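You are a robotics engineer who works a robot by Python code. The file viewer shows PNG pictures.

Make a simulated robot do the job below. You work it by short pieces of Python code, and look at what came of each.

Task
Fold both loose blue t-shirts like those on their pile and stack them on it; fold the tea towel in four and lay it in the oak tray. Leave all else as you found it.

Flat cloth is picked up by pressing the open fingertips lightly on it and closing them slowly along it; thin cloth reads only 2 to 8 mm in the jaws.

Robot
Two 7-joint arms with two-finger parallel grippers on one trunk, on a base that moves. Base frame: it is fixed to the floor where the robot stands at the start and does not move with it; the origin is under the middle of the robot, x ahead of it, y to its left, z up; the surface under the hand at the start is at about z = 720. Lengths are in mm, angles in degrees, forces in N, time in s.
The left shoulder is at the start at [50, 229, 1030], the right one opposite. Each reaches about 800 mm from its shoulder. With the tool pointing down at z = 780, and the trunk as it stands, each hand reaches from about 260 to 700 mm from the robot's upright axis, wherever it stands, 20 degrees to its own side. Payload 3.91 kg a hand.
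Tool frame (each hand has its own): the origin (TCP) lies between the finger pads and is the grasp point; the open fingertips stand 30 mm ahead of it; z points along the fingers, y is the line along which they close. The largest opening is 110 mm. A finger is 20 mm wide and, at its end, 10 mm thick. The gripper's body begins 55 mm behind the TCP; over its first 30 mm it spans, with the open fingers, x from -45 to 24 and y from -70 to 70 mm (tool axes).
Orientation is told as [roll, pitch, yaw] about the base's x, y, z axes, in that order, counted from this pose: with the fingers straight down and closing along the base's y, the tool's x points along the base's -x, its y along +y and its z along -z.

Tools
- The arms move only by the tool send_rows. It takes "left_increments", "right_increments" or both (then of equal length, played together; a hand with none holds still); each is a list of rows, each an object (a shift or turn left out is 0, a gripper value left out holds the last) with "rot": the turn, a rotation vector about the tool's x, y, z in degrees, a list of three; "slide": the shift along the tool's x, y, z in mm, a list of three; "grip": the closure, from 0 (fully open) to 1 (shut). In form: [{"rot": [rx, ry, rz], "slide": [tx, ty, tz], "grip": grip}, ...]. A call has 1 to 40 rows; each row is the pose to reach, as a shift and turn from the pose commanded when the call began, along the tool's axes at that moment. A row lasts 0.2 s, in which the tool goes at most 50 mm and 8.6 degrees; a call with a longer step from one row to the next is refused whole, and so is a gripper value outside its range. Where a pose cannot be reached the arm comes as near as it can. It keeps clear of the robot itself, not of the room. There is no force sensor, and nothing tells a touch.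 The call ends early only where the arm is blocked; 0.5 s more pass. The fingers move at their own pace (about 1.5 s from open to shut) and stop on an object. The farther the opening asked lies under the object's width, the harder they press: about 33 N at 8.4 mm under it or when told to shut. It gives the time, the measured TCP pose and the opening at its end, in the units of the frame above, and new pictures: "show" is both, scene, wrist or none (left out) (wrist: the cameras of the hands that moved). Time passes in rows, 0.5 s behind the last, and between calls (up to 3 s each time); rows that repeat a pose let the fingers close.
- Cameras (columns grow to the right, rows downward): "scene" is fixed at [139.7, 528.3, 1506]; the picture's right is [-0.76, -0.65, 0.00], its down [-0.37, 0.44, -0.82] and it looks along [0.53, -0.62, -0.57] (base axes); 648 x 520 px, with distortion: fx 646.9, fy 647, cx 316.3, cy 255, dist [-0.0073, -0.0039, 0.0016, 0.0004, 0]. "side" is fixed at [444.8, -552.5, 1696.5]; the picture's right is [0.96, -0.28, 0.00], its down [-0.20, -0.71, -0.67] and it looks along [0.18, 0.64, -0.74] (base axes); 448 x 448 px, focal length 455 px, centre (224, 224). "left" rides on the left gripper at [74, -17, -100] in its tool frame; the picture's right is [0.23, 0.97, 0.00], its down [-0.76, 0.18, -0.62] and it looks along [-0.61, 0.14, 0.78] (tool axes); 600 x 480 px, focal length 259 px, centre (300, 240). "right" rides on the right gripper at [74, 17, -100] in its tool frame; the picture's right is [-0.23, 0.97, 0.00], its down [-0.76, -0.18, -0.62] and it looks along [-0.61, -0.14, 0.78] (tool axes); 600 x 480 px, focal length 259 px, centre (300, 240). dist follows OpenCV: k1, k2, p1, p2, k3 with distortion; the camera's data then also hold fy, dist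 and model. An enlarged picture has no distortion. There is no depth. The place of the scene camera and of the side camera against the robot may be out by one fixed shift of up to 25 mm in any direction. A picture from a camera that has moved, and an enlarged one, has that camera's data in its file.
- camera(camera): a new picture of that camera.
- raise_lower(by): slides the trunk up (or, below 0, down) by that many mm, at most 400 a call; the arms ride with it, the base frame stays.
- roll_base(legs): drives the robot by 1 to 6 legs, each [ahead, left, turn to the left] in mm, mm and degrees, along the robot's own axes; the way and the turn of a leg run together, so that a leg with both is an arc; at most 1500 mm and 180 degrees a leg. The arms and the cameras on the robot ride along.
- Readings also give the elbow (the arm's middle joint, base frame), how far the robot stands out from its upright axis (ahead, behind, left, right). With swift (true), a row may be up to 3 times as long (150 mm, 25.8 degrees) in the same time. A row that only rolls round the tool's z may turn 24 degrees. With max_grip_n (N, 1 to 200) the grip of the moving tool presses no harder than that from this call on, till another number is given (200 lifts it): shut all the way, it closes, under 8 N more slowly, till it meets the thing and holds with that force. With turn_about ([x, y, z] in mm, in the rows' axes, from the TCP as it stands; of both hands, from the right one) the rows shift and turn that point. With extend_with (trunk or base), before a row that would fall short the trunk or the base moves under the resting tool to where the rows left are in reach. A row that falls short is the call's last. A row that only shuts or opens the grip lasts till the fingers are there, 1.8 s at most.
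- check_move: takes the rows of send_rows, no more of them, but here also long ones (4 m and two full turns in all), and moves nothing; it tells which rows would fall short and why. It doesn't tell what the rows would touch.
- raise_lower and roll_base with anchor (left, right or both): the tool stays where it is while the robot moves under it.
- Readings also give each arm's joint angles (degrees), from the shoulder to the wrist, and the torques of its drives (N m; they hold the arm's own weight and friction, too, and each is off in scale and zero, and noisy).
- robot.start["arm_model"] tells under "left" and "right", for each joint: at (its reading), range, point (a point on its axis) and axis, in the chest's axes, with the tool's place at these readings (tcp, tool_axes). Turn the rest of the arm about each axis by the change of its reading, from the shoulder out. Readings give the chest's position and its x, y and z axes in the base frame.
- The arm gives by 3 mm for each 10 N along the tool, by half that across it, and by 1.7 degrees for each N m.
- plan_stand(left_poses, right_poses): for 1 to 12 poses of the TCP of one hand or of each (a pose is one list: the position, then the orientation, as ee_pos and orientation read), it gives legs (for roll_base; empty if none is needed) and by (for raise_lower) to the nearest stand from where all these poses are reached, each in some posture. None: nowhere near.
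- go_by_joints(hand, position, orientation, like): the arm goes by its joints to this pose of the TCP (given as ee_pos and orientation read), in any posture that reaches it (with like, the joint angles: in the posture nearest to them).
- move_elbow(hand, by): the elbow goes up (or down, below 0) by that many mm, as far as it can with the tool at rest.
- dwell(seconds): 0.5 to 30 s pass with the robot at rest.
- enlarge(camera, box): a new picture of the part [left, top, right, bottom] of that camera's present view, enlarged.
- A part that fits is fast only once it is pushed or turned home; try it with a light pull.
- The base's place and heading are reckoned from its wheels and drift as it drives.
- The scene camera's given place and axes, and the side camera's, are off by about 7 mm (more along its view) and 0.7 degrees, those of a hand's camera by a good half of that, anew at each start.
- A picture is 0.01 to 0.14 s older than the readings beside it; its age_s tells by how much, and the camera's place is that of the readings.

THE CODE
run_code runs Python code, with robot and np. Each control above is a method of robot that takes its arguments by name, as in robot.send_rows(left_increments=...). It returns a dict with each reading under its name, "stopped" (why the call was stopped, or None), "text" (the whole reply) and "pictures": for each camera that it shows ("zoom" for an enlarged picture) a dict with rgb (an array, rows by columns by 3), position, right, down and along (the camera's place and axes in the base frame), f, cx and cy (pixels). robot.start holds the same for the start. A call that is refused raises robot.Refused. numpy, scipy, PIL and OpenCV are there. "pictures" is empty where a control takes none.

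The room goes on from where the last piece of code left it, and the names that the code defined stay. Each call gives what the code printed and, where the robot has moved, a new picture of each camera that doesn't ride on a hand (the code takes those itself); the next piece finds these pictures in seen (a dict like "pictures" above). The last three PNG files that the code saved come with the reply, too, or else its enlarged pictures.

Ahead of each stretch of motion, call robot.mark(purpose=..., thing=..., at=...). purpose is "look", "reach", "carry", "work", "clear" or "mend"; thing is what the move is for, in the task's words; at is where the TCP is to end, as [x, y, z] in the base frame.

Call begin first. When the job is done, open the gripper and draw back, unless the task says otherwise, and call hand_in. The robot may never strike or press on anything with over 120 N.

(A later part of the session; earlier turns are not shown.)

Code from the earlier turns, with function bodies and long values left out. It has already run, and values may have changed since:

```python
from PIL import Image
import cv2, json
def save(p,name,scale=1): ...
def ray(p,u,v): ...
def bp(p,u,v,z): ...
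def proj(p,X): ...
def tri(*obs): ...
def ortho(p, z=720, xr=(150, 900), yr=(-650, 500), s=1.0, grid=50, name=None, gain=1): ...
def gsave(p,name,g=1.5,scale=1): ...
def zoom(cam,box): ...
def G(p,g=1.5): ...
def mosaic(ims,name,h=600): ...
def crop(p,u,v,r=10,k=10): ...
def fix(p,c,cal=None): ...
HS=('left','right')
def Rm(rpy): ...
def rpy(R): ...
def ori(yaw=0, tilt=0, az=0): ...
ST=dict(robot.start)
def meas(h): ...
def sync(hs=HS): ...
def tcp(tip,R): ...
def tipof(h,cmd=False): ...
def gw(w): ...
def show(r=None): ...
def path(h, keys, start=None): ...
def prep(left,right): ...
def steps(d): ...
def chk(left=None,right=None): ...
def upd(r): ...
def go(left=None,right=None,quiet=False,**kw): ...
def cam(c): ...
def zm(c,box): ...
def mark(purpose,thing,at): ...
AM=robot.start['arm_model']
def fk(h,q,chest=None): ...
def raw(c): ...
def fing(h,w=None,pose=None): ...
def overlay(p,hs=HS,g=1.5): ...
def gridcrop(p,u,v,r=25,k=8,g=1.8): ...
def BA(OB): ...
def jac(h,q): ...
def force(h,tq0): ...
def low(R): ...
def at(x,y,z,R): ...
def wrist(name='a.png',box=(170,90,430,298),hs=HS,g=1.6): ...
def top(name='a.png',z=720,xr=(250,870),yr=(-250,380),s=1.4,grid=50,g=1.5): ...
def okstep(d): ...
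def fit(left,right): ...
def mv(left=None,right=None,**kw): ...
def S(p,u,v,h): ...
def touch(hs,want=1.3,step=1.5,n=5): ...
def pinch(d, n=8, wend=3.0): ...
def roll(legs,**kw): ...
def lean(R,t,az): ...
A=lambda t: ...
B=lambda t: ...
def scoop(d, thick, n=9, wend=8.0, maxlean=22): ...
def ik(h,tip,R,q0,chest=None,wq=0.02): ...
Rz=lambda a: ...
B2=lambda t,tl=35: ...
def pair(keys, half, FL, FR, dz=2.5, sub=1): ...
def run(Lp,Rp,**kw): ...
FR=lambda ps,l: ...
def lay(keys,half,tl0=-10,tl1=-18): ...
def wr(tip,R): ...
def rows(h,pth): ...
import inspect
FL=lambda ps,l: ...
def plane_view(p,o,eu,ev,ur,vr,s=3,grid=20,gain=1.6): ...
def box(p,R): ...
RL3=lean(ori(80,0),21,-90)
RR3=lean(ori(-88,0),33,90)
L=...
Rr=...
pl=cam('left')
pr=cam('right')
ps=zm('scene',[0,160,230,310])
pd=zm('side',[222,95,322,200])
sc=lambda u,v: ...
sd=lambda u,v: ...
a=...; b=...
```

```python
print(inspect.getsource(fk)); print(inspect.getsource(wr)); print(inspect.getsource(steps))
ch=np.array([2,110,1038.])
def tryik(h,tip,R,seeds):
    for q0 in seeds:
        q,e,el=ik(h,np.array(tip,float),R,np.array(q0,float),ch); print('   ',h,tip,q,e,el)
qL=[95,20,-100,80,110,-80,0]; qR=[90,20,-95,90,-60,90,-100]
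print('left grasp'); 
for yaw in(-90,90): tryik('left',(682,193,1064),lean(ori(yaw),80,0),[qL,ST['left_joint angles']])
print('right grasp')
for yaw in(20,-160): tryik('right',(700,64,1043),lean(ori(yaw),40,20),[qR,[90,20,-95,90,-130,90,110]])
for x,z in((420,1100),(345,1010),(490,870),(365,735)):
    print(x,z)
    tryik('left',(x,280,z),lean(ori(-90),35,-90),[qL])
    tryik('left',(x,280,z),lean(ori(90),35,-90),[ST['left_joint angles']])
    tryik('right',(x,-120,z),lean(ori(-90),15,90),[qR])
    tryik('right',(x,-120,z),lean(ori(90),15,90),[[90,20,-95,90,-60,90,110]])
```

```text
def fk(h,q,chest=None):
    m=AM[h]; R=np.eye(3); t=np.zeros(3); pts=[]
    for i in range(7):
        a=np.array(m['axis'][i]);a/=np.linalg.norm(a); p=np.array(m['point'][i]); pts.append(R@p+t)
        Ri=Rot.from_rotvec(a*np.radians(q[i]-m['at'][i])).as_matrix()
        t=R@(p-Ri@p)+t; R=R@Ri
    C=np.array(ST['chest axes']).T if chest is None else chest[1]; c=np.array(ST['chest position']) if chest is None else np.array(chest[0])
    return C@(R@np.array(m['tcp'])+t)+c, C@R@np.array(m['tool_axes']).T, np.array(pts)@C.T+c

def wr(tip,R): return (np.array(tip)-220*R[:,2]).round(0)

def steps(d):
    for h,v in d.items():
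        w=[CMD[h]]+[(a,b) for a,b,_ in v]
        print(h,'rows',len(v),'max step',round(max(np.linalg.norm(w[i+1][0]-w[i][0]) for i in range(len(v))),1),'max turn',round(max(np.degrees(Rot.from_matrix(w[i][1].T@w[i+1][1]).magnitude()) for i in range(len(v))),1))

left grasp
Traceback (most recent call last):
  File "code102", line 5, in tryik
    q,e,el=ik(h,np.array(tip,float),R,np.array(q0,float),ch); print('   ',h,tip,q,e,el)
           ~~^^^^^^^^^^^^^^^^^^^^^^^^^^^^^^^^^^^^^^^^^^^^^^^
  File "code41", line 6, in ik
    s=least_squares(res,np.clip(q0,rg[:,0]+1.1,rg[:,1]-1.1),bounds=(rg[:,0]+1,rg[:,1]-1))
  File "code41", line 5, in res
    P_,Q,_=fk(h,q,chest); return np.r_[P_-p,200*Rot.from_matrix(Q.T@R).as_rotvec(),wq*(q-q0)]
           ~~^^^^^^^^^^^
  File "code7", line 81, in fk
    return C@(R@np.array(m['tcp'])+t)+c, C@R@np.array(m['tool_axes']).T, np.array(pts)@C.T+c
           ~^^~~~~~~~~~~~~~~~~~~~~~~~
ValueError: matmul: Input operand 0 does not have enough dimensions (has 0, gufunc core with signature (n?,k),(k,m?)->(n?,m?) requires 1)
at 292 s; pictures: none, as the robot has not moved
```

```python
ch=(np.array([2,110,1038.]),np.eye(3))
print('left grasp'); 
for yaw in(-90,90): tryik('left',(682,193,1064),lean(ori(yaw),80,0),[qL,ST['left_joint angles']])
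print('right grasp')
for yaw in(20,-160): tryik('right',(700,64,1043),lean(ori(yaw),40,20),[qR,[90,20,-95,90,-130,90,110]])
for x,z in((420,1100),(345,1010),(490,870),(365,735)):
    print(x,z)
    tryik('left',(x,280,z),lean(ori(-90),35,-90),[qL])
    tryik('left',(x,280,z),lean(ori(90),35,-90),[ST['left_joint angles']])
    tryik('right',(x,-120,z),lean(ori(-90),15,90),[qR])
    tryik('right',(x,-120,z),lean(ori(90),15,90),[[90,20,-95,90,-60,90,110]])
```

```text
left grasp
    left (682, 193, 1064) [ 112.   25. -107.   95.   26.  -64.    5.] 0.0 [[  52.  275. 1038.]
 [  52.  339. 1038.]
 [ 130.  379. 1070.]
 [ 322.  454. 1141.]
 [ 379.  375. 1133.]
 [ 465.  193. 1102.]
 [ 519.  193. 1093.]]
    left (682, 193, 1064) [ 52.  -9. -18.  95. 163.  71. 108.] 0.1 [[  52.  275. 1038.]
 [  52.  339. 1038.]
 [ 125.  325.  982.]
 [ 305.  285.  865.]
 [ 367.  253.  934.]
 [ 465.  193. 1102.]
 [ 519.  193. 1093.]]
    left (682, 193, 1064) [ 130.   22. -146.   96.  163.   39.   66.] 89.2 [[  52.  275. 1038.]
 [  52.  339. 1038.]
 [ 118.  374. 1093.]
 [ 286.  445. 1213.]
 [ 361.  398. 1170.]
 [ 488.  285. 1057.]
 [ 539.  264. 1057.]]
    left (682, 193, 1064) [ 97.  27. -88.  95.  20. -69. 171.] 0.0 [[  52.  275. 1038.]
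 [  52.  339. 1038.]
 [ 134.  381. 1049.]
 [ 335.  462. 1075.]
 [ 389.  381. 1086.]
 [ 465.  193. 1102.]
 [ 520.  193. 1093.]]
right grasp
    right (700, 64, 1043) [ 112.   13.  -96.   55.  -88.   64. -155.] 0.0 [[  52.  -55. 1038.]
 [  52. -119. 1038.]
 [ 136. -140. 1071.]
 [ 338. -169. 1149.]
 [ 419. -120. 1173.]
 [ 567.   16. 1212.]
 [ 600.   28. 1169.]]
    right (700, 64, 1043) [  84.   -9.   -8.   50. -163.   94.  171.] 30.9 [[  52.  -55. 1038.]
 [  52. -119. 1038.]
 [ 143. -105. 1028.]
 [ 358.  -68. 1023.]
 [ 439.  -48. 1074.]
 [ 583.   -6. 1213.]
 [ 614.   10. 1171.]]
    right (700, 64, 1043) [ 113.   13. -100.   55.  -85.   63.   25.] 0.0 [[  52.  -55. 1038.]
 [  52. -119. 1038.]
 [ 136. -139. 1073.]
 [ 336. -168. 1155.]
 [ 418. -119. 1178.]
 [ 567.   16. 1211.]
 [ 600.   28. 1169.]]
    right (700, 64, 1043) [ 102.   12.  -75.   55. -106.   74.   23.] 0.0 [[  52.  -55. 1038.]
 [  52. -119. 1038.]
 [ 141. -139. 1056.]
 [ 352. -165. 1105.]
 [ 430. -117. 1139.]
 [ 567.   16. 1211.]
 [ 600.   28. 1169.]]
420 1100
    left (420, 280, 1100) [110.  53. -72.  94. 130. -95. -35.] 0.0 [[  52.  275. 1038.]
 [  52.  339. 1038.]
 [ 104.  414. 1057.]
 [ 237.  577. 1113.]
 [ 304.  533. 1170.]
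 [ 420.  406. 1280.]
 [ 420.  375. 1235.]]
    left (420, 280, 1100) [126.  55. -94.  94. 138. -88. 138.] 0.0 [[  52.  275. 1038.]
 [  52.  339. 1038.]
 [  95.  415. 1070.]
 [ 211.  580. 1153.]
 [ 285.  535. 1198.]
 [ 420.  406. 1280.]
 [ 420.  375. 1235.]]
    right (420, -120, 1100) [127.  51. -90.  89. -54. 107. -41.] 0.0 [[  52.  -55. 1038.]
 [  52. -119. 1038.]
 [  99. -191. 1073.]
 [ 221. -347. 1164.]
 [ 292. -303. 1216.]
 [ 420. -177. 1312.]
 [ 420. -163. 1259.]]
    right (420, -120, 1100) [123.  51. -85.  89. -56. 109. 140.] 0.0 [[  52.  -55. 1038.]
 [  52. -119. 1038.]
 [ 101. -191. 1070.]
 [ 228. -346. 1155.]
 [ 297. -303. 1210.]
 [ 420. -177. 1313.]
 [ 420. -163. 1259.]]
345 1010
    left (345, 280, 1010) [106.  70. -77. 121. 129. -82. -33.] 0.0 [[  52.  275. 1038.]
 [  52.  339. 1038.]
 [  83.  426. 1047.]
 [ 171.  623. 1077.]
 [ 236.  563. 1117.]
 [ 345.  406. 1190.]
 [ 345.  375. 1145.]]
    left (345, 280, 1010) [125.  70. -99. 121. 134. -76. 143.] 0.0 [[  52.  275. 1038.]
 [  52.  339. 1038.]
 [  78.  426. 1056.]
 [ 155.  624. 1107.]
 [ 225.  563. 1139.]
 [ 345.  406. 1190.]
 [ 345.  375. 1145.]]
    right (345, -120, 1010) [118.  67. -85. 117. -56.  99. -32.] 0.0 [[  52.  -55. 1038.]
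 [  52. -119. 1038.]
 [  84. -204. 1055.]
 [ 175. -396. 1105.]
 [ 239. -335. 1148.]
 [ 345. -177. 1222.]
 [ 345. -163. 1169.]]
    right (345, -120, 1010) [115.  67. -81. 117. -57. 100. 149.] 0.0 [[  52.  -55. 1038.]
 [  52. -119. 1038.]
 [  86. -204. 1053.]
 [ 179. -396. 1100.]
 [ 241. -334. 1145.]
 [ 345. -177. 1223.]
 [ 345. -163. 1169.]]
490 870
    left (490, 280, 870) [ 88.  55. -86.  95. 117. -71. -54.] 0.0 [[  52.  275. 1038.]
 [  52.  339. 1038.]
 [ 105.  415. 1037.]
 [ 246.  581. 1034.]
 [ 333.  536. 1039.]
 [ 490.  406. 1050.]
 [ 490.  375. 1005.]]
    left (490, 280, 870) [ 104.   54. -107.   95.  128.  -63.  120.] 0.0 [[  52.  275. 1038.]
 [  52.  339. 1038.]
 [ 105.  414. 1051.]
 [ 245.  579. 1080.]
 [ 332.  534. 1072.]
 [ 490.  406. 1050.]
 [ 490.  375. 1005.]]
    right (490, -120, 870) [101.  54. -97.  94. -72.  81. -50.] 0.0 [[  52.  -55. 1038.]
 [  52. -119. 1038.]
 [ 106. -194. 1049.]
 [ 249. -357. 1074.]
 [ 335. -309. 1078.]
 [ 490. -177. 1082.]
 [ 490. -163. 1029.]]
    right (490, -120, 870) [ 99.  54. -94.  94. -73.  83. 130.] 0.0 [[  52.  -55. 1038.]
 [  52. -119. 1038.]
 [ 106. -194. 1047.]
 [ 250. -357. 1068.]
 [ 335. -310. 1074.]
 [ 490. -177. 1083.]
 [ 490. -163. 1029.]]
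365 735
    left (365, 280, 735) [  79.   69. -103.  119.  103.  -47.  -52.] 0.0 [[  52.  275. 1038.]
 [  52.  339. 1038.]
 [  85.  426. 1032.]
 [ 178.  622. 1010.]
 [ 248.  561.  976.]
 [ 365.  406.  915.]
 [ 365.  375.  870.]]
    left (365, 280, 735) [  99.   66. -125.  119.  111.  -39.  125.] 0.0 [[  52.  275. 1038.]
 [  52.  339. 1038.]
 [  90.  424. 1044.]
 [ 194.  615. 1048.]
 [ 259.  557. 1003.]
 [ 365.  406.  915.]
 [ 365.  375.  870.]]
    right (365, -120, 735) [  83.   69. -100.  122.  -92.   65.  -39.] 0.0 [[  52.  -55. 1038.]
 [  52. -119. 1038.]
 [  85. -206. 1034.]
 [ 179. -402. 1019.]
 [ 249. -338.  993.]
 [ 365. -177.  947.]
 [ 365. -163.  894.]]
    right (365, -120, 735) [  83.   69. -101.  122.  -92.   65.  141.] 0.0 [[  52.  -55. 1038.]
 [  52. -119. 1038.]
 [  85. -206. 1034.]
 [ 179. -402. 1019.]
 [ 249. -338.  994.]
 [ 365. -177.  948.]
 [ 365. -163.  894.]]
at 292 s; pictures: none, as the robot has not moved
```

```python
mark('reach','two corners of the tea towel',(682,193,1064))
r=roll([[0,197,-1.0]])
GL=lean(ori(-90),80,0); GRt=lean(ori(-160),40,20)
L=[(7,(410,70,935),lean(ori(35),22,-30),26),(15,(490,165,1040),lean(ori(-25),50,0),30),(22,(580,193,1078),lean(ori(-75),75,0),None),(27,(632,193,1071),GL,None)]
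Rr=[(7,(400,-140,950),lean(ori(-105),32,75),26),(15,(490,-90,1090),lean(ori(-135),36,45),30),(22,(610,10,1125),GRt,None),(27,(672,54,1085),GRt,None)]
l_,r_=fit(L,Rr); r=chk(l_,r_)
def hull(p,R,h):
    pts=[[x,y,z] for x in(-45,24) for y in(-70,0,70) for z in(-55,-85)]+[[x,y,z] for x in(-45,45) for y in(-45,45) for z in(-130,-190,-230)]+[[74+a,(-17 if h=='left' else 17)+b,-100+c] for a in(-15,15) for b in(-15,15) for c in(-15,15)]+[[x,y,30] for x in (-10,10) for y in(-25,25)]
    return p+np.array(pts)@R.T
def shelfgap(P_):
    ex=612+(322-P_[:,1])*0.035; dx=np.maximum(ex-P_[:,0],0); dz=np.maximum(np.maximum(P_[:,2]-1035,1014-P_[:,2]),0); return np.hypot(dx,dz).min()
def report(d):
    n=len(list(d.values())[0])
    for h in d: print(h,'shelf gap',[int(shelfgap(hull(*d[h][i][:2],h))) for i in range(n)])
    if len(d)==2: print('hands gap',[int(np.linalg.norm(hull(*d['left'][i][:2],'left')[:,None]-hull(*d['right'][i][:2],'right')[None],axis=2).min()) for i in range(n)])
report(prep(l_,r_)[0])
```

```text
t 293.9 stopped None base [1.7, 111.0, 0.2] chest [1.5, 111.8, 1038.1]
  left tip [357.3 -46.3 850. ] rpy [-3.6, 20.5, 78.2] w 20.0 err [0. 0. 0.] elb [338.1, 315.1, 1155.9]
     q [113.6, -1.4, -109.5, 96.4, 113.9, -48.2, 167.6] tq [13.34, 2.22, 7.44, -3.24, -0.01, 0.32, -0.12]
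  right tip [ 356.6 -144.1  855.9] rpy [1.3, 33.2, -88.6] w 20.3 err [0. 0. 0.] elb [100.0, -424.2, 1034.8]
     q [84.0, 84.8, -83.3, 120.7, -62.6, 71.6, -59.4] tq [6.41, 0.94, 5.66, -0.68, 0.54, -0.23, 0.07]
stands out [420.0, 300.0, 300.0, 600.0]
left rows 30 max step 24.4 max turn 8.1
right rows 30 max step 22.5 max turn 3.7
every row is in reach
left shelf gap [195, 189, 183, 177, 171, 167, 166, 167, 169, 172, 174, 166, 158, 147, 136, 125, 115, 107, 100, 94, 88, 79, 69, 58, 46, 34, 21, 13, 11, 11]
right shelf gap [209, 205, 200, 195, 187, 180, 174, 168, 164, 161, 160, 161, 157, 149, 141, 135, 128, 121, 114, 108, 101, 95, 90, 86, 84, 79, 69, 57, 47, 43]
hands gap [41, 46, 59, 77, 100, 125, 142, 153, 161, 159, 159, 161, 166, 165, 159, 155, 153, 149, 148, 149, 141, 138, 136, 124, 113, 100, 87, 76, 70, 67]
at 294 s; pictures: scene, side
```

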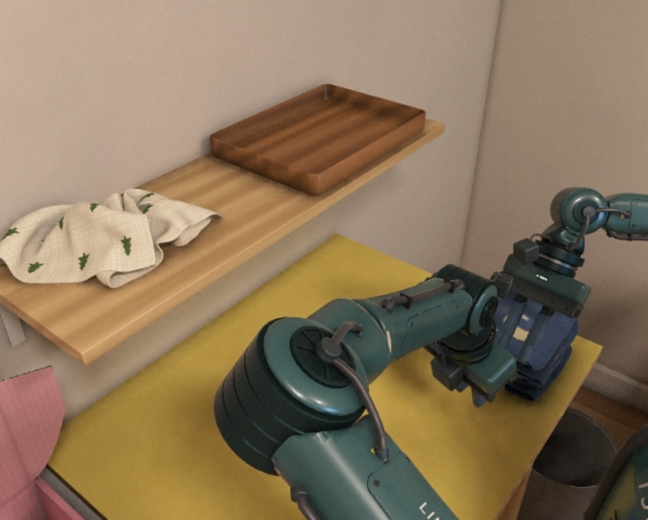

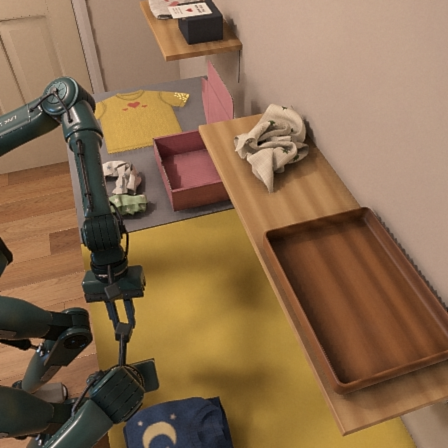

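```python
go(l_,r_)
mosaic([G(cam('left'),1.2),G(cam('right'),1.2)],'a.png',640)
pl=zoom('left',(190,110,410,286)); pr=zoom('right',(190,90,410,266))
mosaic([G(pl,1.1),G(pr,1.1)],'c.png',640)
mosaic([G(zm('scene',[70,190,270,350]),1.1),G(zm('side',[190,120,300,230]),1.1)],'b.png',700)
```

```text
t 300.4 stopped None base [1.7, 111.3, 0.2] chest [1.5, 112.3, 1037.8]
  left tip [ 631.4  193.9 1070.7] rpy [80.1, -0.2, -90.1] w 29.1 err [-0.7  1.  -0.3] elb [280.8, 437.8, 1224.0]
     q [131.4, 21.0, -126.6, 106.2, 33.6, -62.6, 23.1] tq [13.75, 0.09, 6.54, -4.35, -1.13, -0.34, -0.08]
  right tip [ 671.8   54.5 1084.8] rpy [0.2, 40.1, -159.8] w 29.4 err [-0.3  0.5 -0.3] elb [335.0, -186.0, 1145.2]
     q [110.3, 16.7, -83.1, 60.8, -96.5, 74.3, 26.5] tq [15.87, -0.59, 4.93, -1.86, -0.38, -0.55, 0.14]
at 300 s; pictures: scene, side, a.png, c.png, b.png
```

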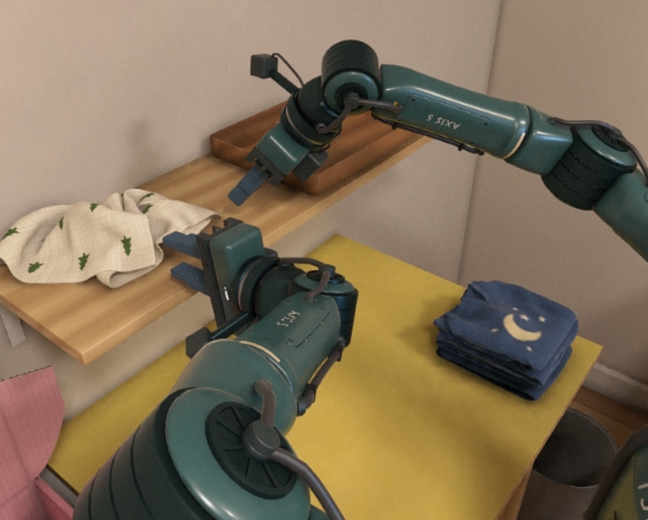

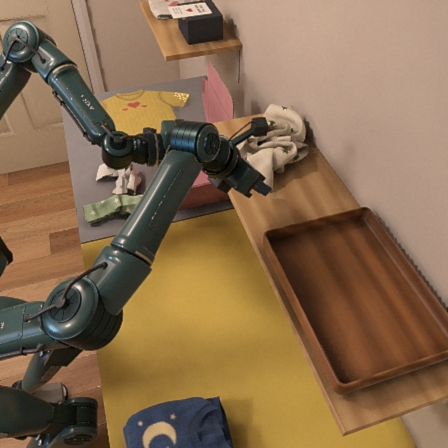

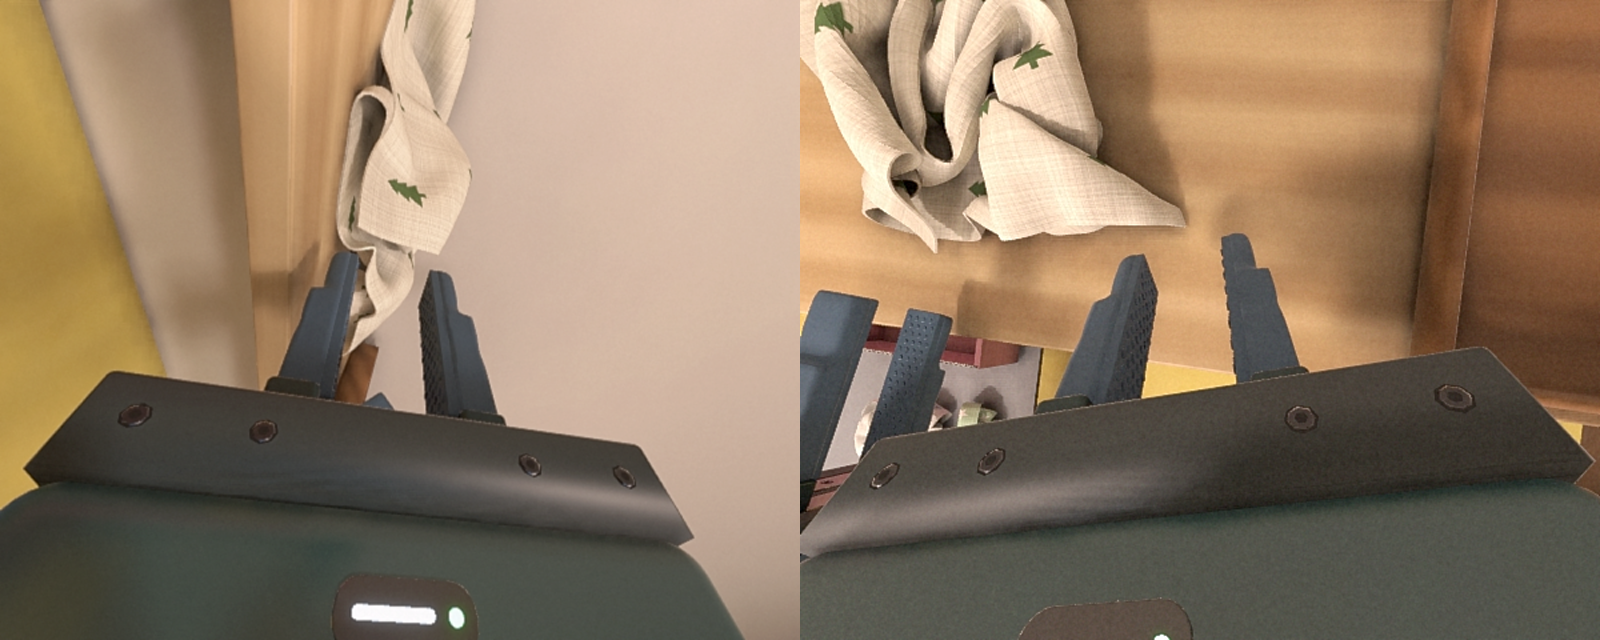

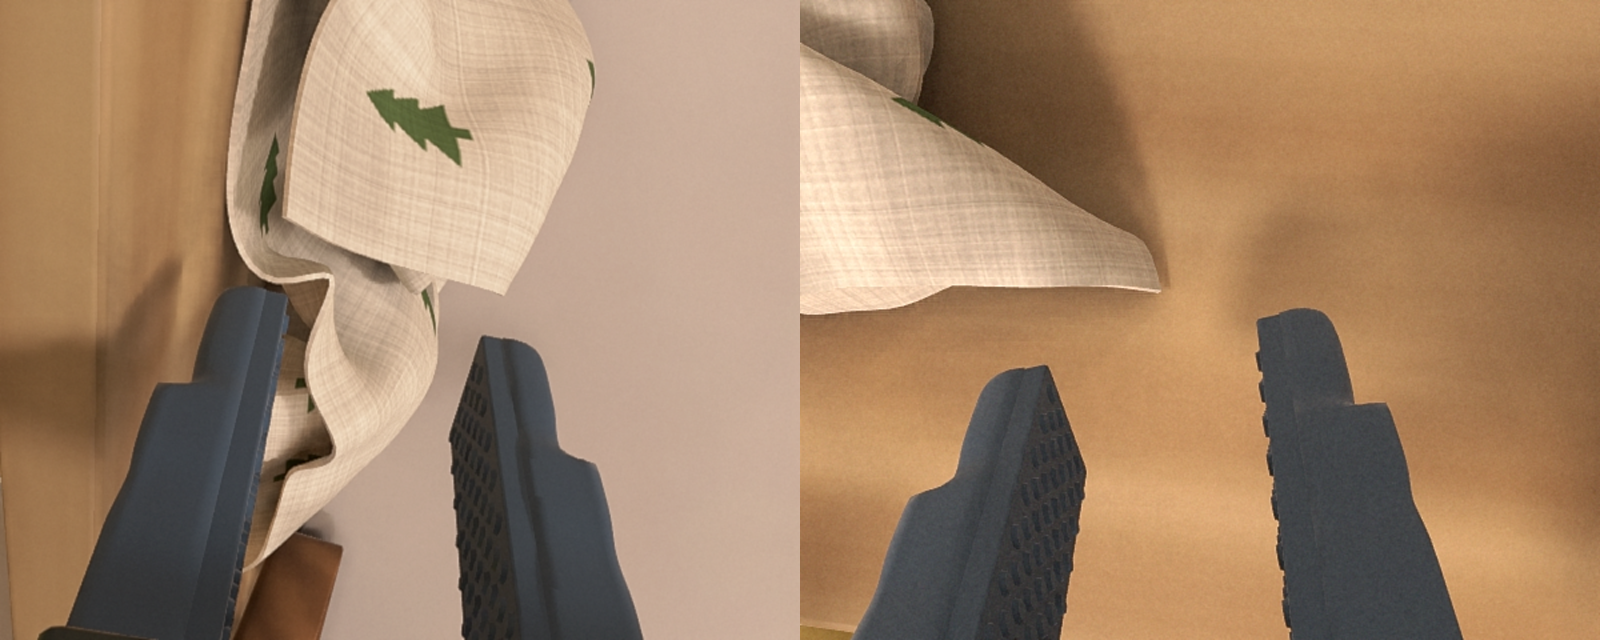

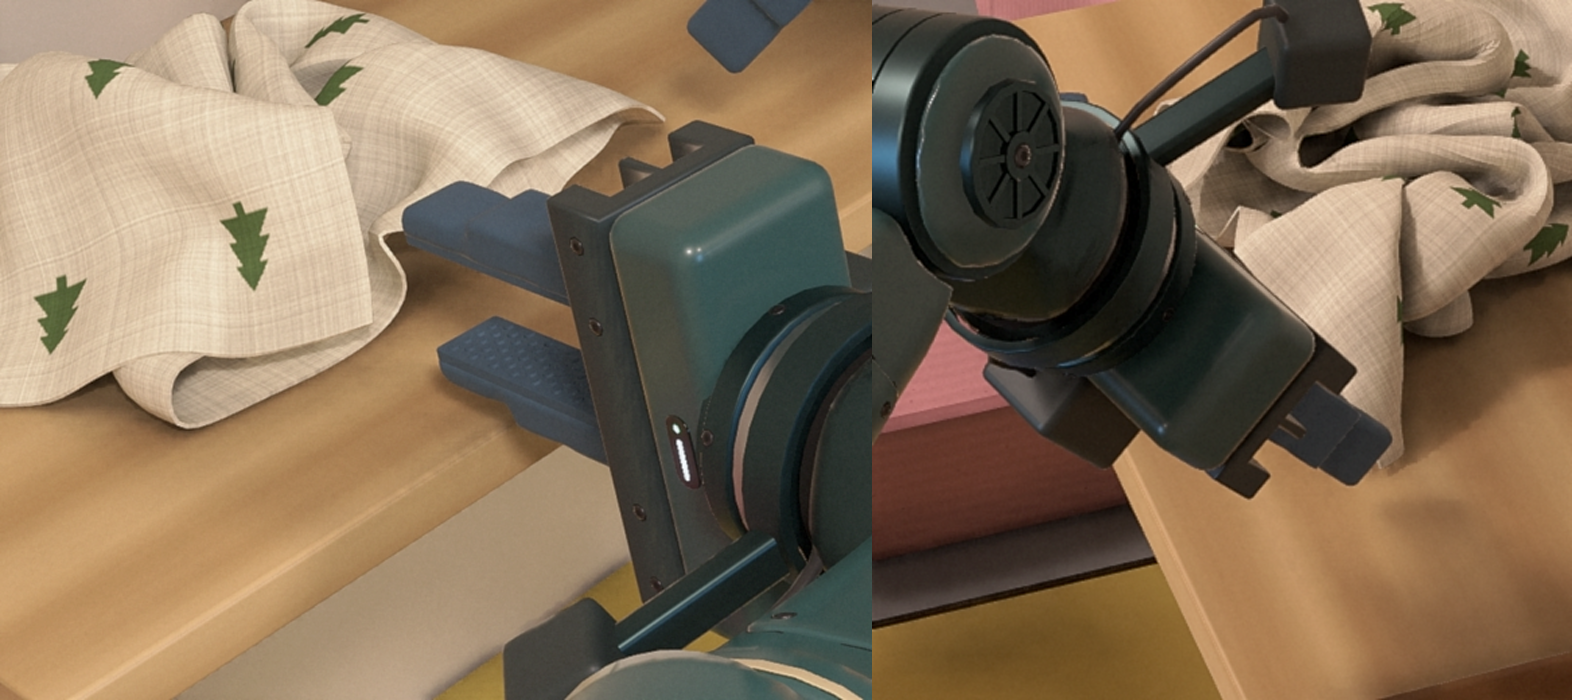

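```python
prf=cam('right'); plf=cam('left')
print('tw2 L+R',tri(S(pl,283,216,640),S(prf,137,252,640)))
print('tw2 L+scene',tri(S(pl,283,216,640),sc(932,590)),'L+side',tri(S(pl,283,216,640),sd(135,505)))
print('peak L+R',tri(S(pl,503,294,640),S(prf,112,155,640)))
print('tw1 R at z',bp(*S(pr,360,291,640),1040).round(1),bp(*S(pr,360,291,640),1037).round(1),'tip far corner',bp(*S(pr,345,240,640),1042).round(1), 'R+scene',tri(S(pr,360,291,640),sc(1335,365)),'R+side',tri(S(pr,360,291,640),sd(432,887)))
# where the fingers appear in the scene camera against where the arm says they are
p=zm('scene',[70,190,270,350]); im=np.ascontiguousarray(cv2.resize(G(p,1.1),None,fx=2,fy=2))
def tipsquare(h):
    P_,R=meas(h); w=ST[h+'_width']; return [P_+R@np.array([x,s*w/2,30]) for s in(-1,1) for x in(-10,10)]
for h in HS:
    for q in tipsquare(h):
        u,v=proj(p,np.array(q)); cv2.circle(im,(int(u*2),int(v*2)),4,(255,0,0),-1)
Image.fromarray(im).save('b.png')
ims=[]
for h,pp in (('left',pl),('right',pr)):
    im=np.ascontiguousarray(G(pp,1.1))
    for q in tipsquare(h):
        u,v=proj(pp,np.array(q)); cv2.circle(im,(int(u),int(v)),3,(255,0,0),-1)
    ims.append(im)
mosaic(ims,'c.png',600)
ortho(pr,z=1042,xr=(660,760),yr=(20,120),s=7,grid=10,gain=1.1,name='a.png');
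```

```text
tw2 L+R (array([ 660.7,  199.3, 1048.7]), [6.0, 6.0])
tw2 L+scene (array([ 678.8,  182.5, 1041.2]), [3.4, 3.4]) L+side (array([ 664.1,  194.4, 1045.3]), [2.1, 2.1])
peak L+R (array([ 698.6,  176.6, 1092.2]), [3.6, 3.6])
tw1 R at z [ 700.4   74.9 1040. ] [ 701.2   75.6 1037. ] tip far corner [ 709.9   79.3 1042. ] R+scene (array([ 691.4,   67.3, 1051.2]), [7.5, 7.5]) R+side (array([ 707.7,   81.4, 1012.3]), [0.3, 0.3])
at 300 s; pictures: b.png, c.png, a.png
```

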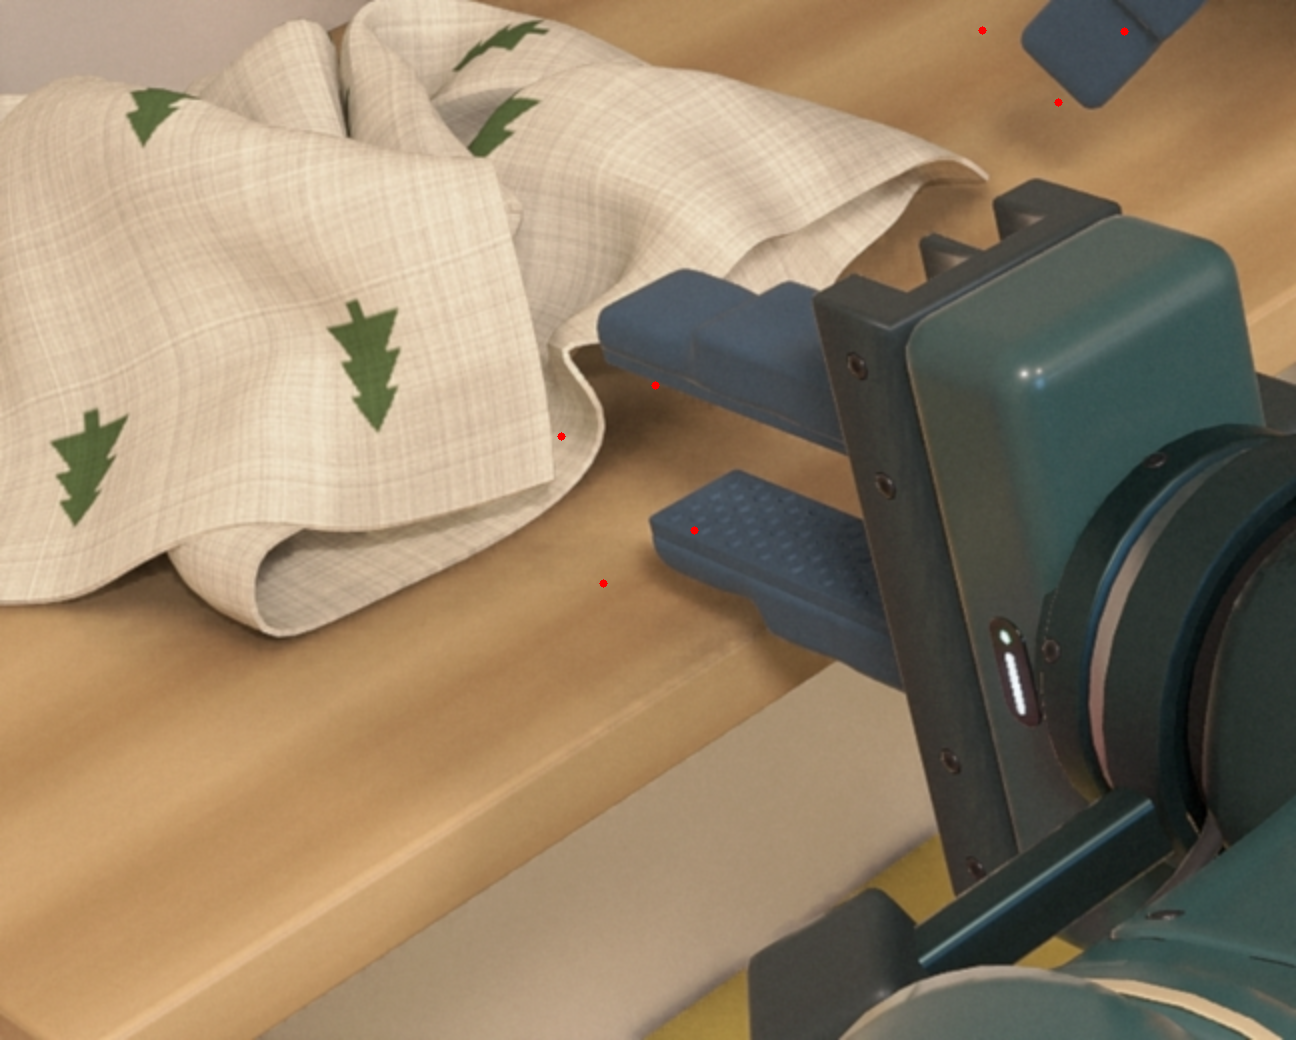

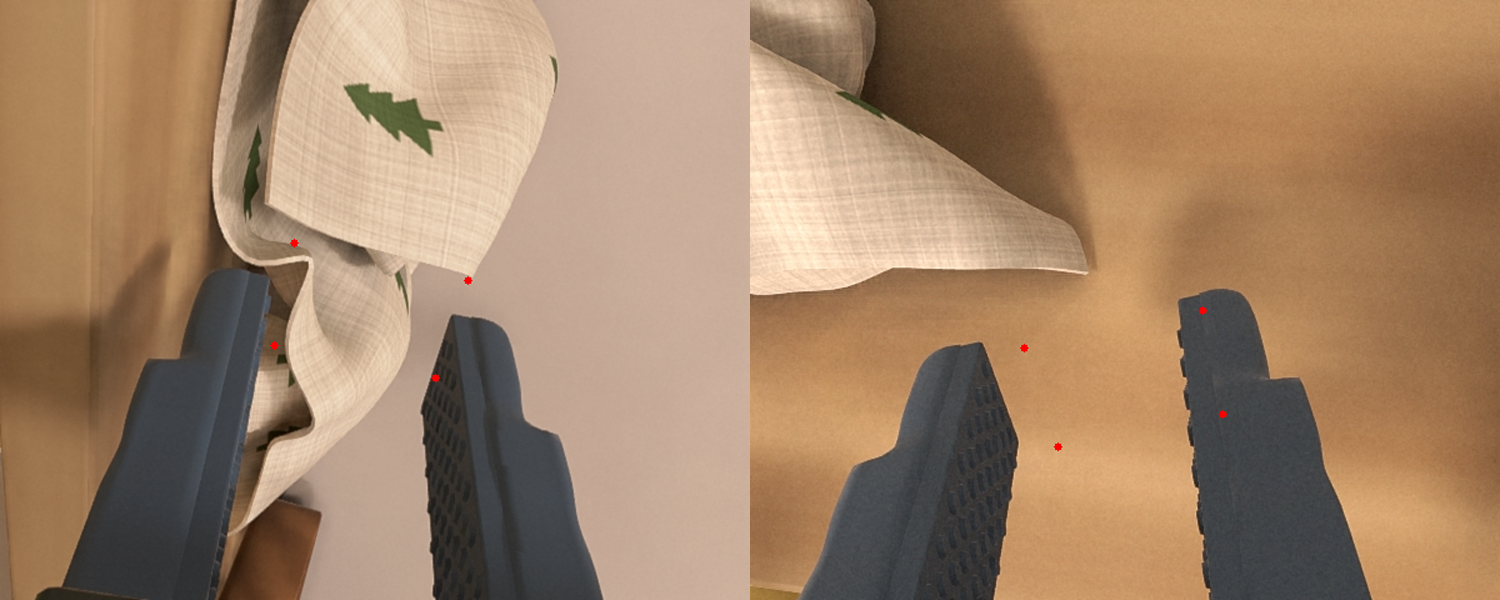

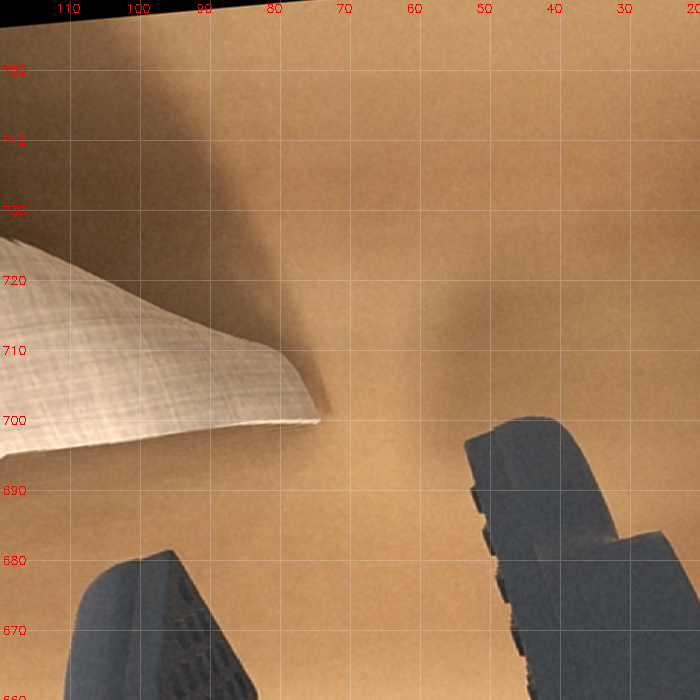

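```python
def shifted(p,pairs):
    # move the camera so that known points fall on the given pixels
    q=dict(p); sh=[]
    for X,(u,v) in pairs:
        o,d=ray(p,u,v); e=np.array(X)-o; sh.append(e-d*(e@d))
    s=np.mean(sh,0); q['position']=np.array(p['position'])+s; print('shift',s.round(1),np.std(sh,0).round(1)); return q
def fpts(h,extra=1.2):
    P_,R=meas(h); w=ST[h+'_width']; return {(s,x):P_+R@np.array([x,s*(w/2+extra),29.5]) for s in(-1,1) for x in(-10,10)}
fl=fpts('left'); fr=fpts('right'); k=480/600
pl2=shifted(pl,[(fl[(-1,10)],(267*k,272*k)),(fl[(1,10)],(456*k,315*k)),(fl[(1,-10)],(422*k,408*k))])
pr2=shifted(pr,[(fr[(1,10)],((1179-750)*k,297*k)),(fr[(-1,10)],((981-750)*k,342*k)),(fr[(-1,-10)],((1018-750)*k,443*k))])
CAMSH={'left':meas('left')[1].T@(pl2['position']-np.array(pl['position'])),'right':meas('right')[1].T@(pr2['position']-np.array(pr['position']))}; print(CAMSH)
psl=shifted(p,[(fl[(-1,10)],(651/2,518/2)),(fl[(-1,-10)],(736/2,469/2))])
print('tw2',tri(S(pl2,283,216,640),(psl,552/2,479/2)))
print('peak',tri(S(pl2,503,294,640),(psl,493/2,158/2)))
print('kink',tri(S(pl2,330,278,640),(psl,565/2,347/2)))
print('tree tip',tri(S(pl2,368,92,640),(psl,378/2,432/2)))
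print('lower edge right',tri(S(pl2,240,255,640),(psl,580/2,478/2)))
psr=shifted(p,[(fr[(-1,10)],(1022/2,40/2)),(fr[(-1,-10)],(1092/2,108/2))])
print('tw1',tri(S(pr2,360,291,640),(psr,988/2,178/2)))
print([ (k_,v.round(1)) for k_,v in fl.items()])
```

```text
shift [2.9 4.8 1.7] [0.2 0.3 0.2]
shift [-0.5 -5.6 -1.5] [0.5 0.3 0.4]
{'left': array([4.83633894, 2.21874834, 2.53486856]), 'right': array([-2.82023611,  5.0408594 , -0.35551947])}
shift [-0.3 10.8 -9. ] [0.1 0.5 0. ]
tw2 (array([ 661. ,  200.5, 1046.5]), [0.0, 0.0])
peak (array([ 694.2,  181.4, 1090.9]), [1.0, 1.0])
kink (array([ 683.2,  179.4, 1054.1]), [0.3, 0.3])
tree tip (array([ 687.5,  217.5, 1053.4]), [0.2, 0.2])
lower edge right (array([ 667.3,  188.9, 1038.1]), [1.6, 1.6])
shift [5.3 4.9 1.4] [0.5 0.3 0.4]
tw1 (array([ 696. ,   65.9, 1048.3]), [1.7, 1.7])
[((-1, -10), array([ 628.1,  183.9, 1055.3])), ((-1, 10), array([ 628.2,  203.9, 1055.3])), ((1, -10), array([ 633.6,  184. , 1086.4])), ((1, 10), array([ 633.6,  204. , 1086.3]))]
at 300 s; pictures: none, as the robot has not moved
```

```python
GL=lean(ori(-90),78,0); GRt=lean(ori(-168),38,12)
def under(x,y,z,w=30): return np.array([x,y,z])+GL[:,1]*w/2
L=[(3,under(650,206,1043),GL,30),(5,under(665,206,1042.5),None,None),(8,under(678,206,1045.5),None,None)]
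Rr=[(4,(703,74,1060),GRt,28),(8,at(709,76,1038,GRt),None,28)]
l_,r_=fit(L,Rr); report(prep(l_,r_)[0])
print('left body x max',hull(tcp(L[-1][1],GL),GL,'left')[:12].round(0))
mv(L,Rr,quiet=True)
touch(['right'],want=0.9,n=4)
show()
pl=zoom('left',(190,110,410,286)); pr=zoom('right',(190,110,410,286))
mosaic([G(pl,1.1),G(pr,1.1)],'c.png',640)
mosaic([G(zm('scene',[90,190,250,318]),1.1)],'b.png',700)
```

```text
left shelf gap [8, 1, 0, 0, 0, 0, 0, 0]
right shelf gap [40, 33, 25, 18, 13, 8, 4, 2]
hands gap [64, 58, 50, 46, 45, 40, 37, 36]
left body x max [[ 583.  161. 1009.]
 [ 554.  161. 1016.]
 [ 598.  161. 1078.]
 [ 569.  161. 1084.]
 [ 613.  161. 1146.]
 [ 583.  161. 1153.]
 [ 583.  230. 1009.]
 [ 554.  230. 1016.]
 [ 598.  230. 1078.]
 [ 569.  230. 1084.]
 [ 613.  230. 1146.]
 [ 583.  230. 1153.]]
left rows 8 max step 12.2 max turn 0.8
right rows 8 max step 15.3 max turn 2.4
every row is in reach
touch right [ 706.8   76.6 1048.7] defl [-2.2  0.6  4.8]
t 303.0 stopped None base [1.7, 111.3, 0.2] chest [0.3, 112.4, 1038.4]
  left tip [ 680.7  207.  1060.6] rpy [78.4, -0.1, -90.2] w 29.1 err [-0.5  1.1  0.2] elb [299.0, 439.0, 1198.8]
     q [125.3, 21.2, -125.4, 95.2, 33.2, -55.4, 17.1] tq [15.1, -0.18, 6.98, -4.54, -1.11, -0.27, -0.1]
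  right tip [ 706.8   76.6 1048.7] rpy [0.3, 38.1, -168.0] w 29.1 err [-2.2  0.7  4.8] elb [347.0, -126.0, 1134.9]
     q [107.9, 5.5, -86.5, 45.0, -99.5, 72.9, 29.7] tq [12.06, -0.15, 2.11, -1.42, 0.02, -0.33, 0.16]
at 303 s; pictures: scene, side, c.png, b.png
```

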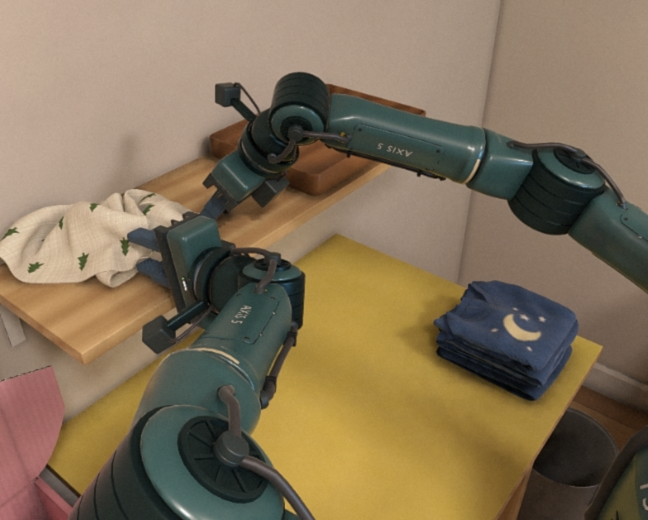

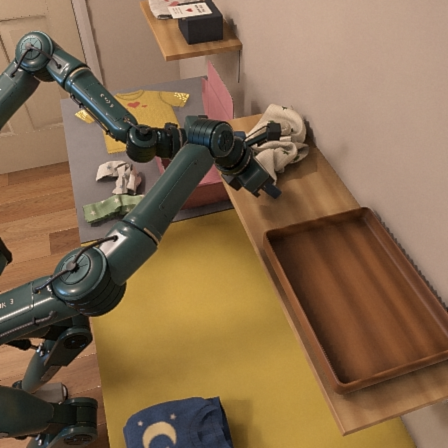

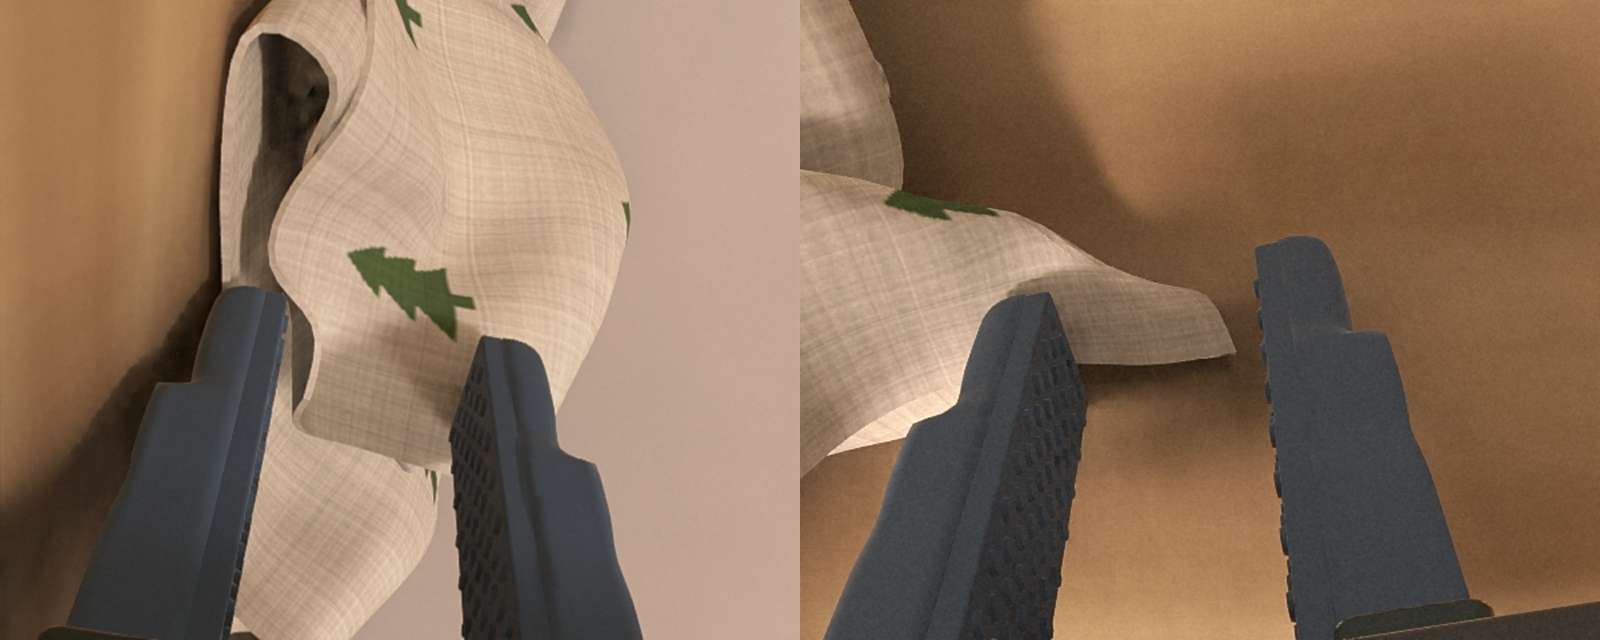

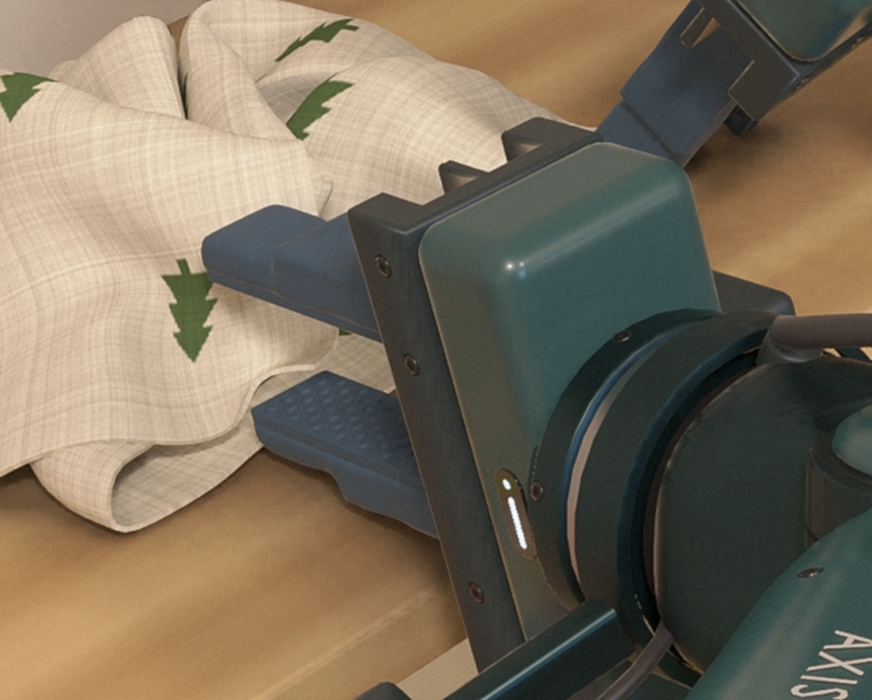

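```python
def hand(h,box=None):
    p=dict(zoom(h,box) if box is not None else cam(h)); p['position']=np.array(p['position'])+meas(h)[1]@CAMSH[h]; return p
pl2=hand('left',(190,110,410,286)); p=zm('scene',[90,190,250,318]); fl=fpts('left')
kk=p['rgb'].shape[0]/700
psl=shifted(p,[(fl[(-1,10)],(252*kk,408*kk)),(fl[(-1,-10)],(328*kk,372*kk))])
for nm,a,b in [('corner',(297,428),(337,362)),('arch top',(316,350),(282,367)),('left leg',(272,250),(238,425)),('tree tip',(349,255),(193,362))]:
    print(nm,tri(S(pl2,*a,640),S(psl,*b,700)))
print([ (k_,v.round(1)) for k_,v in fl.items()])
mosaic([G(zm('scene',[120,240,180,288]),1.1),G(zoom('left',(235,160,335,240)),1.1)],'b.png',640)
```

```text
shift [ 0.  11.9 -9. ] [0.3 0.4 0.4]
corner (array([ 668.4,  199.7, 1052.7]), [0.2, 0.2])
arch top (array([ 677.5,  208. , 1051.5]), [0.3, 0.3])
left leg (array([ 679.9,  220.2, 1041.5]), [1.0, 1.0])
tree tip (array([ 693.8,  218.1, 1050.9]), [0.5, 0.5])
[((-1, -10), array([ 677. ,  197. , 1045.3])), ((-1, 10), array([ 677.1,  217. , 1045.2])), ((1, -10), array([ 683.3,  197. , 1076.1])), ((1, 10), array([ 683.4,  217. , 1076.1]))]
at 303 s; pictures: b.png
```

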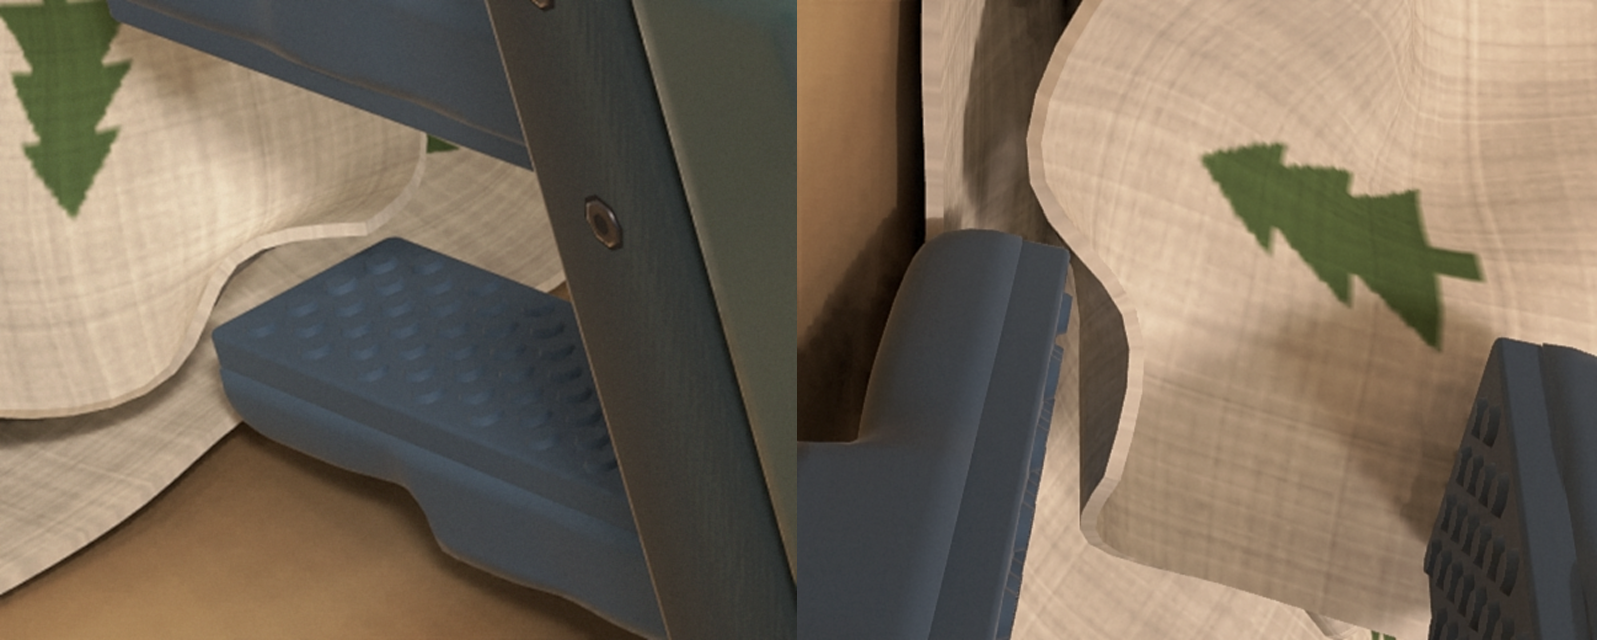

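```python
L=[(2,under(678,201,1045,32),None,32),(5,under(690,200,1045.5,35),None,35)]
Rr=[(2,tipof('right',True)+[-1.3,0,3.2],None,None)]
mv(L,Rr)
p=zm('scene',[110,230,190,294]); pl2=hand('left',(215,150,365,270))
mosaic([G(p,1.1),G(pl2,1.1)],'b.png',640)
```

```text
left rows 5 max step 6.0 max turn 0.0
right rows 5 max step 1.7 max turn 0.0
every row is in reach
t 304.5 stopped None base [1.7, 111.3, 0.2] chest [0.9, 112.5, 1038.1]
  left tip [ 693.4  200.5 1062.5] rpy [78.0, -0.2, -90.1] w 35.1 err [-0.2  0.6 -0.2] elb [303.9, 428.9, 1196.1]
     q [124.2, 19.4, -124.8, 91.3, 34.7, -53.9, 15.5] tq [15.84, 0.67, 6.83, -4.04, -1.12, -0.29, -0.12]
  right tip [ 706.9   76.6 1048.8] rpy [0.2, 38.0, -168.0] w 29.1 err [-0.8  0.7  1.7] elb [347.0, -126.0, 1134.9]
     q [107.9, 5.5, -86.4, 45.2, -99.4, 73.0, 29.8] tq [14.52, 0.03, 3.29, -1.21, -0.04, -0.38, 0.14]
at 305 s; pictures: scene, side, b.png
```

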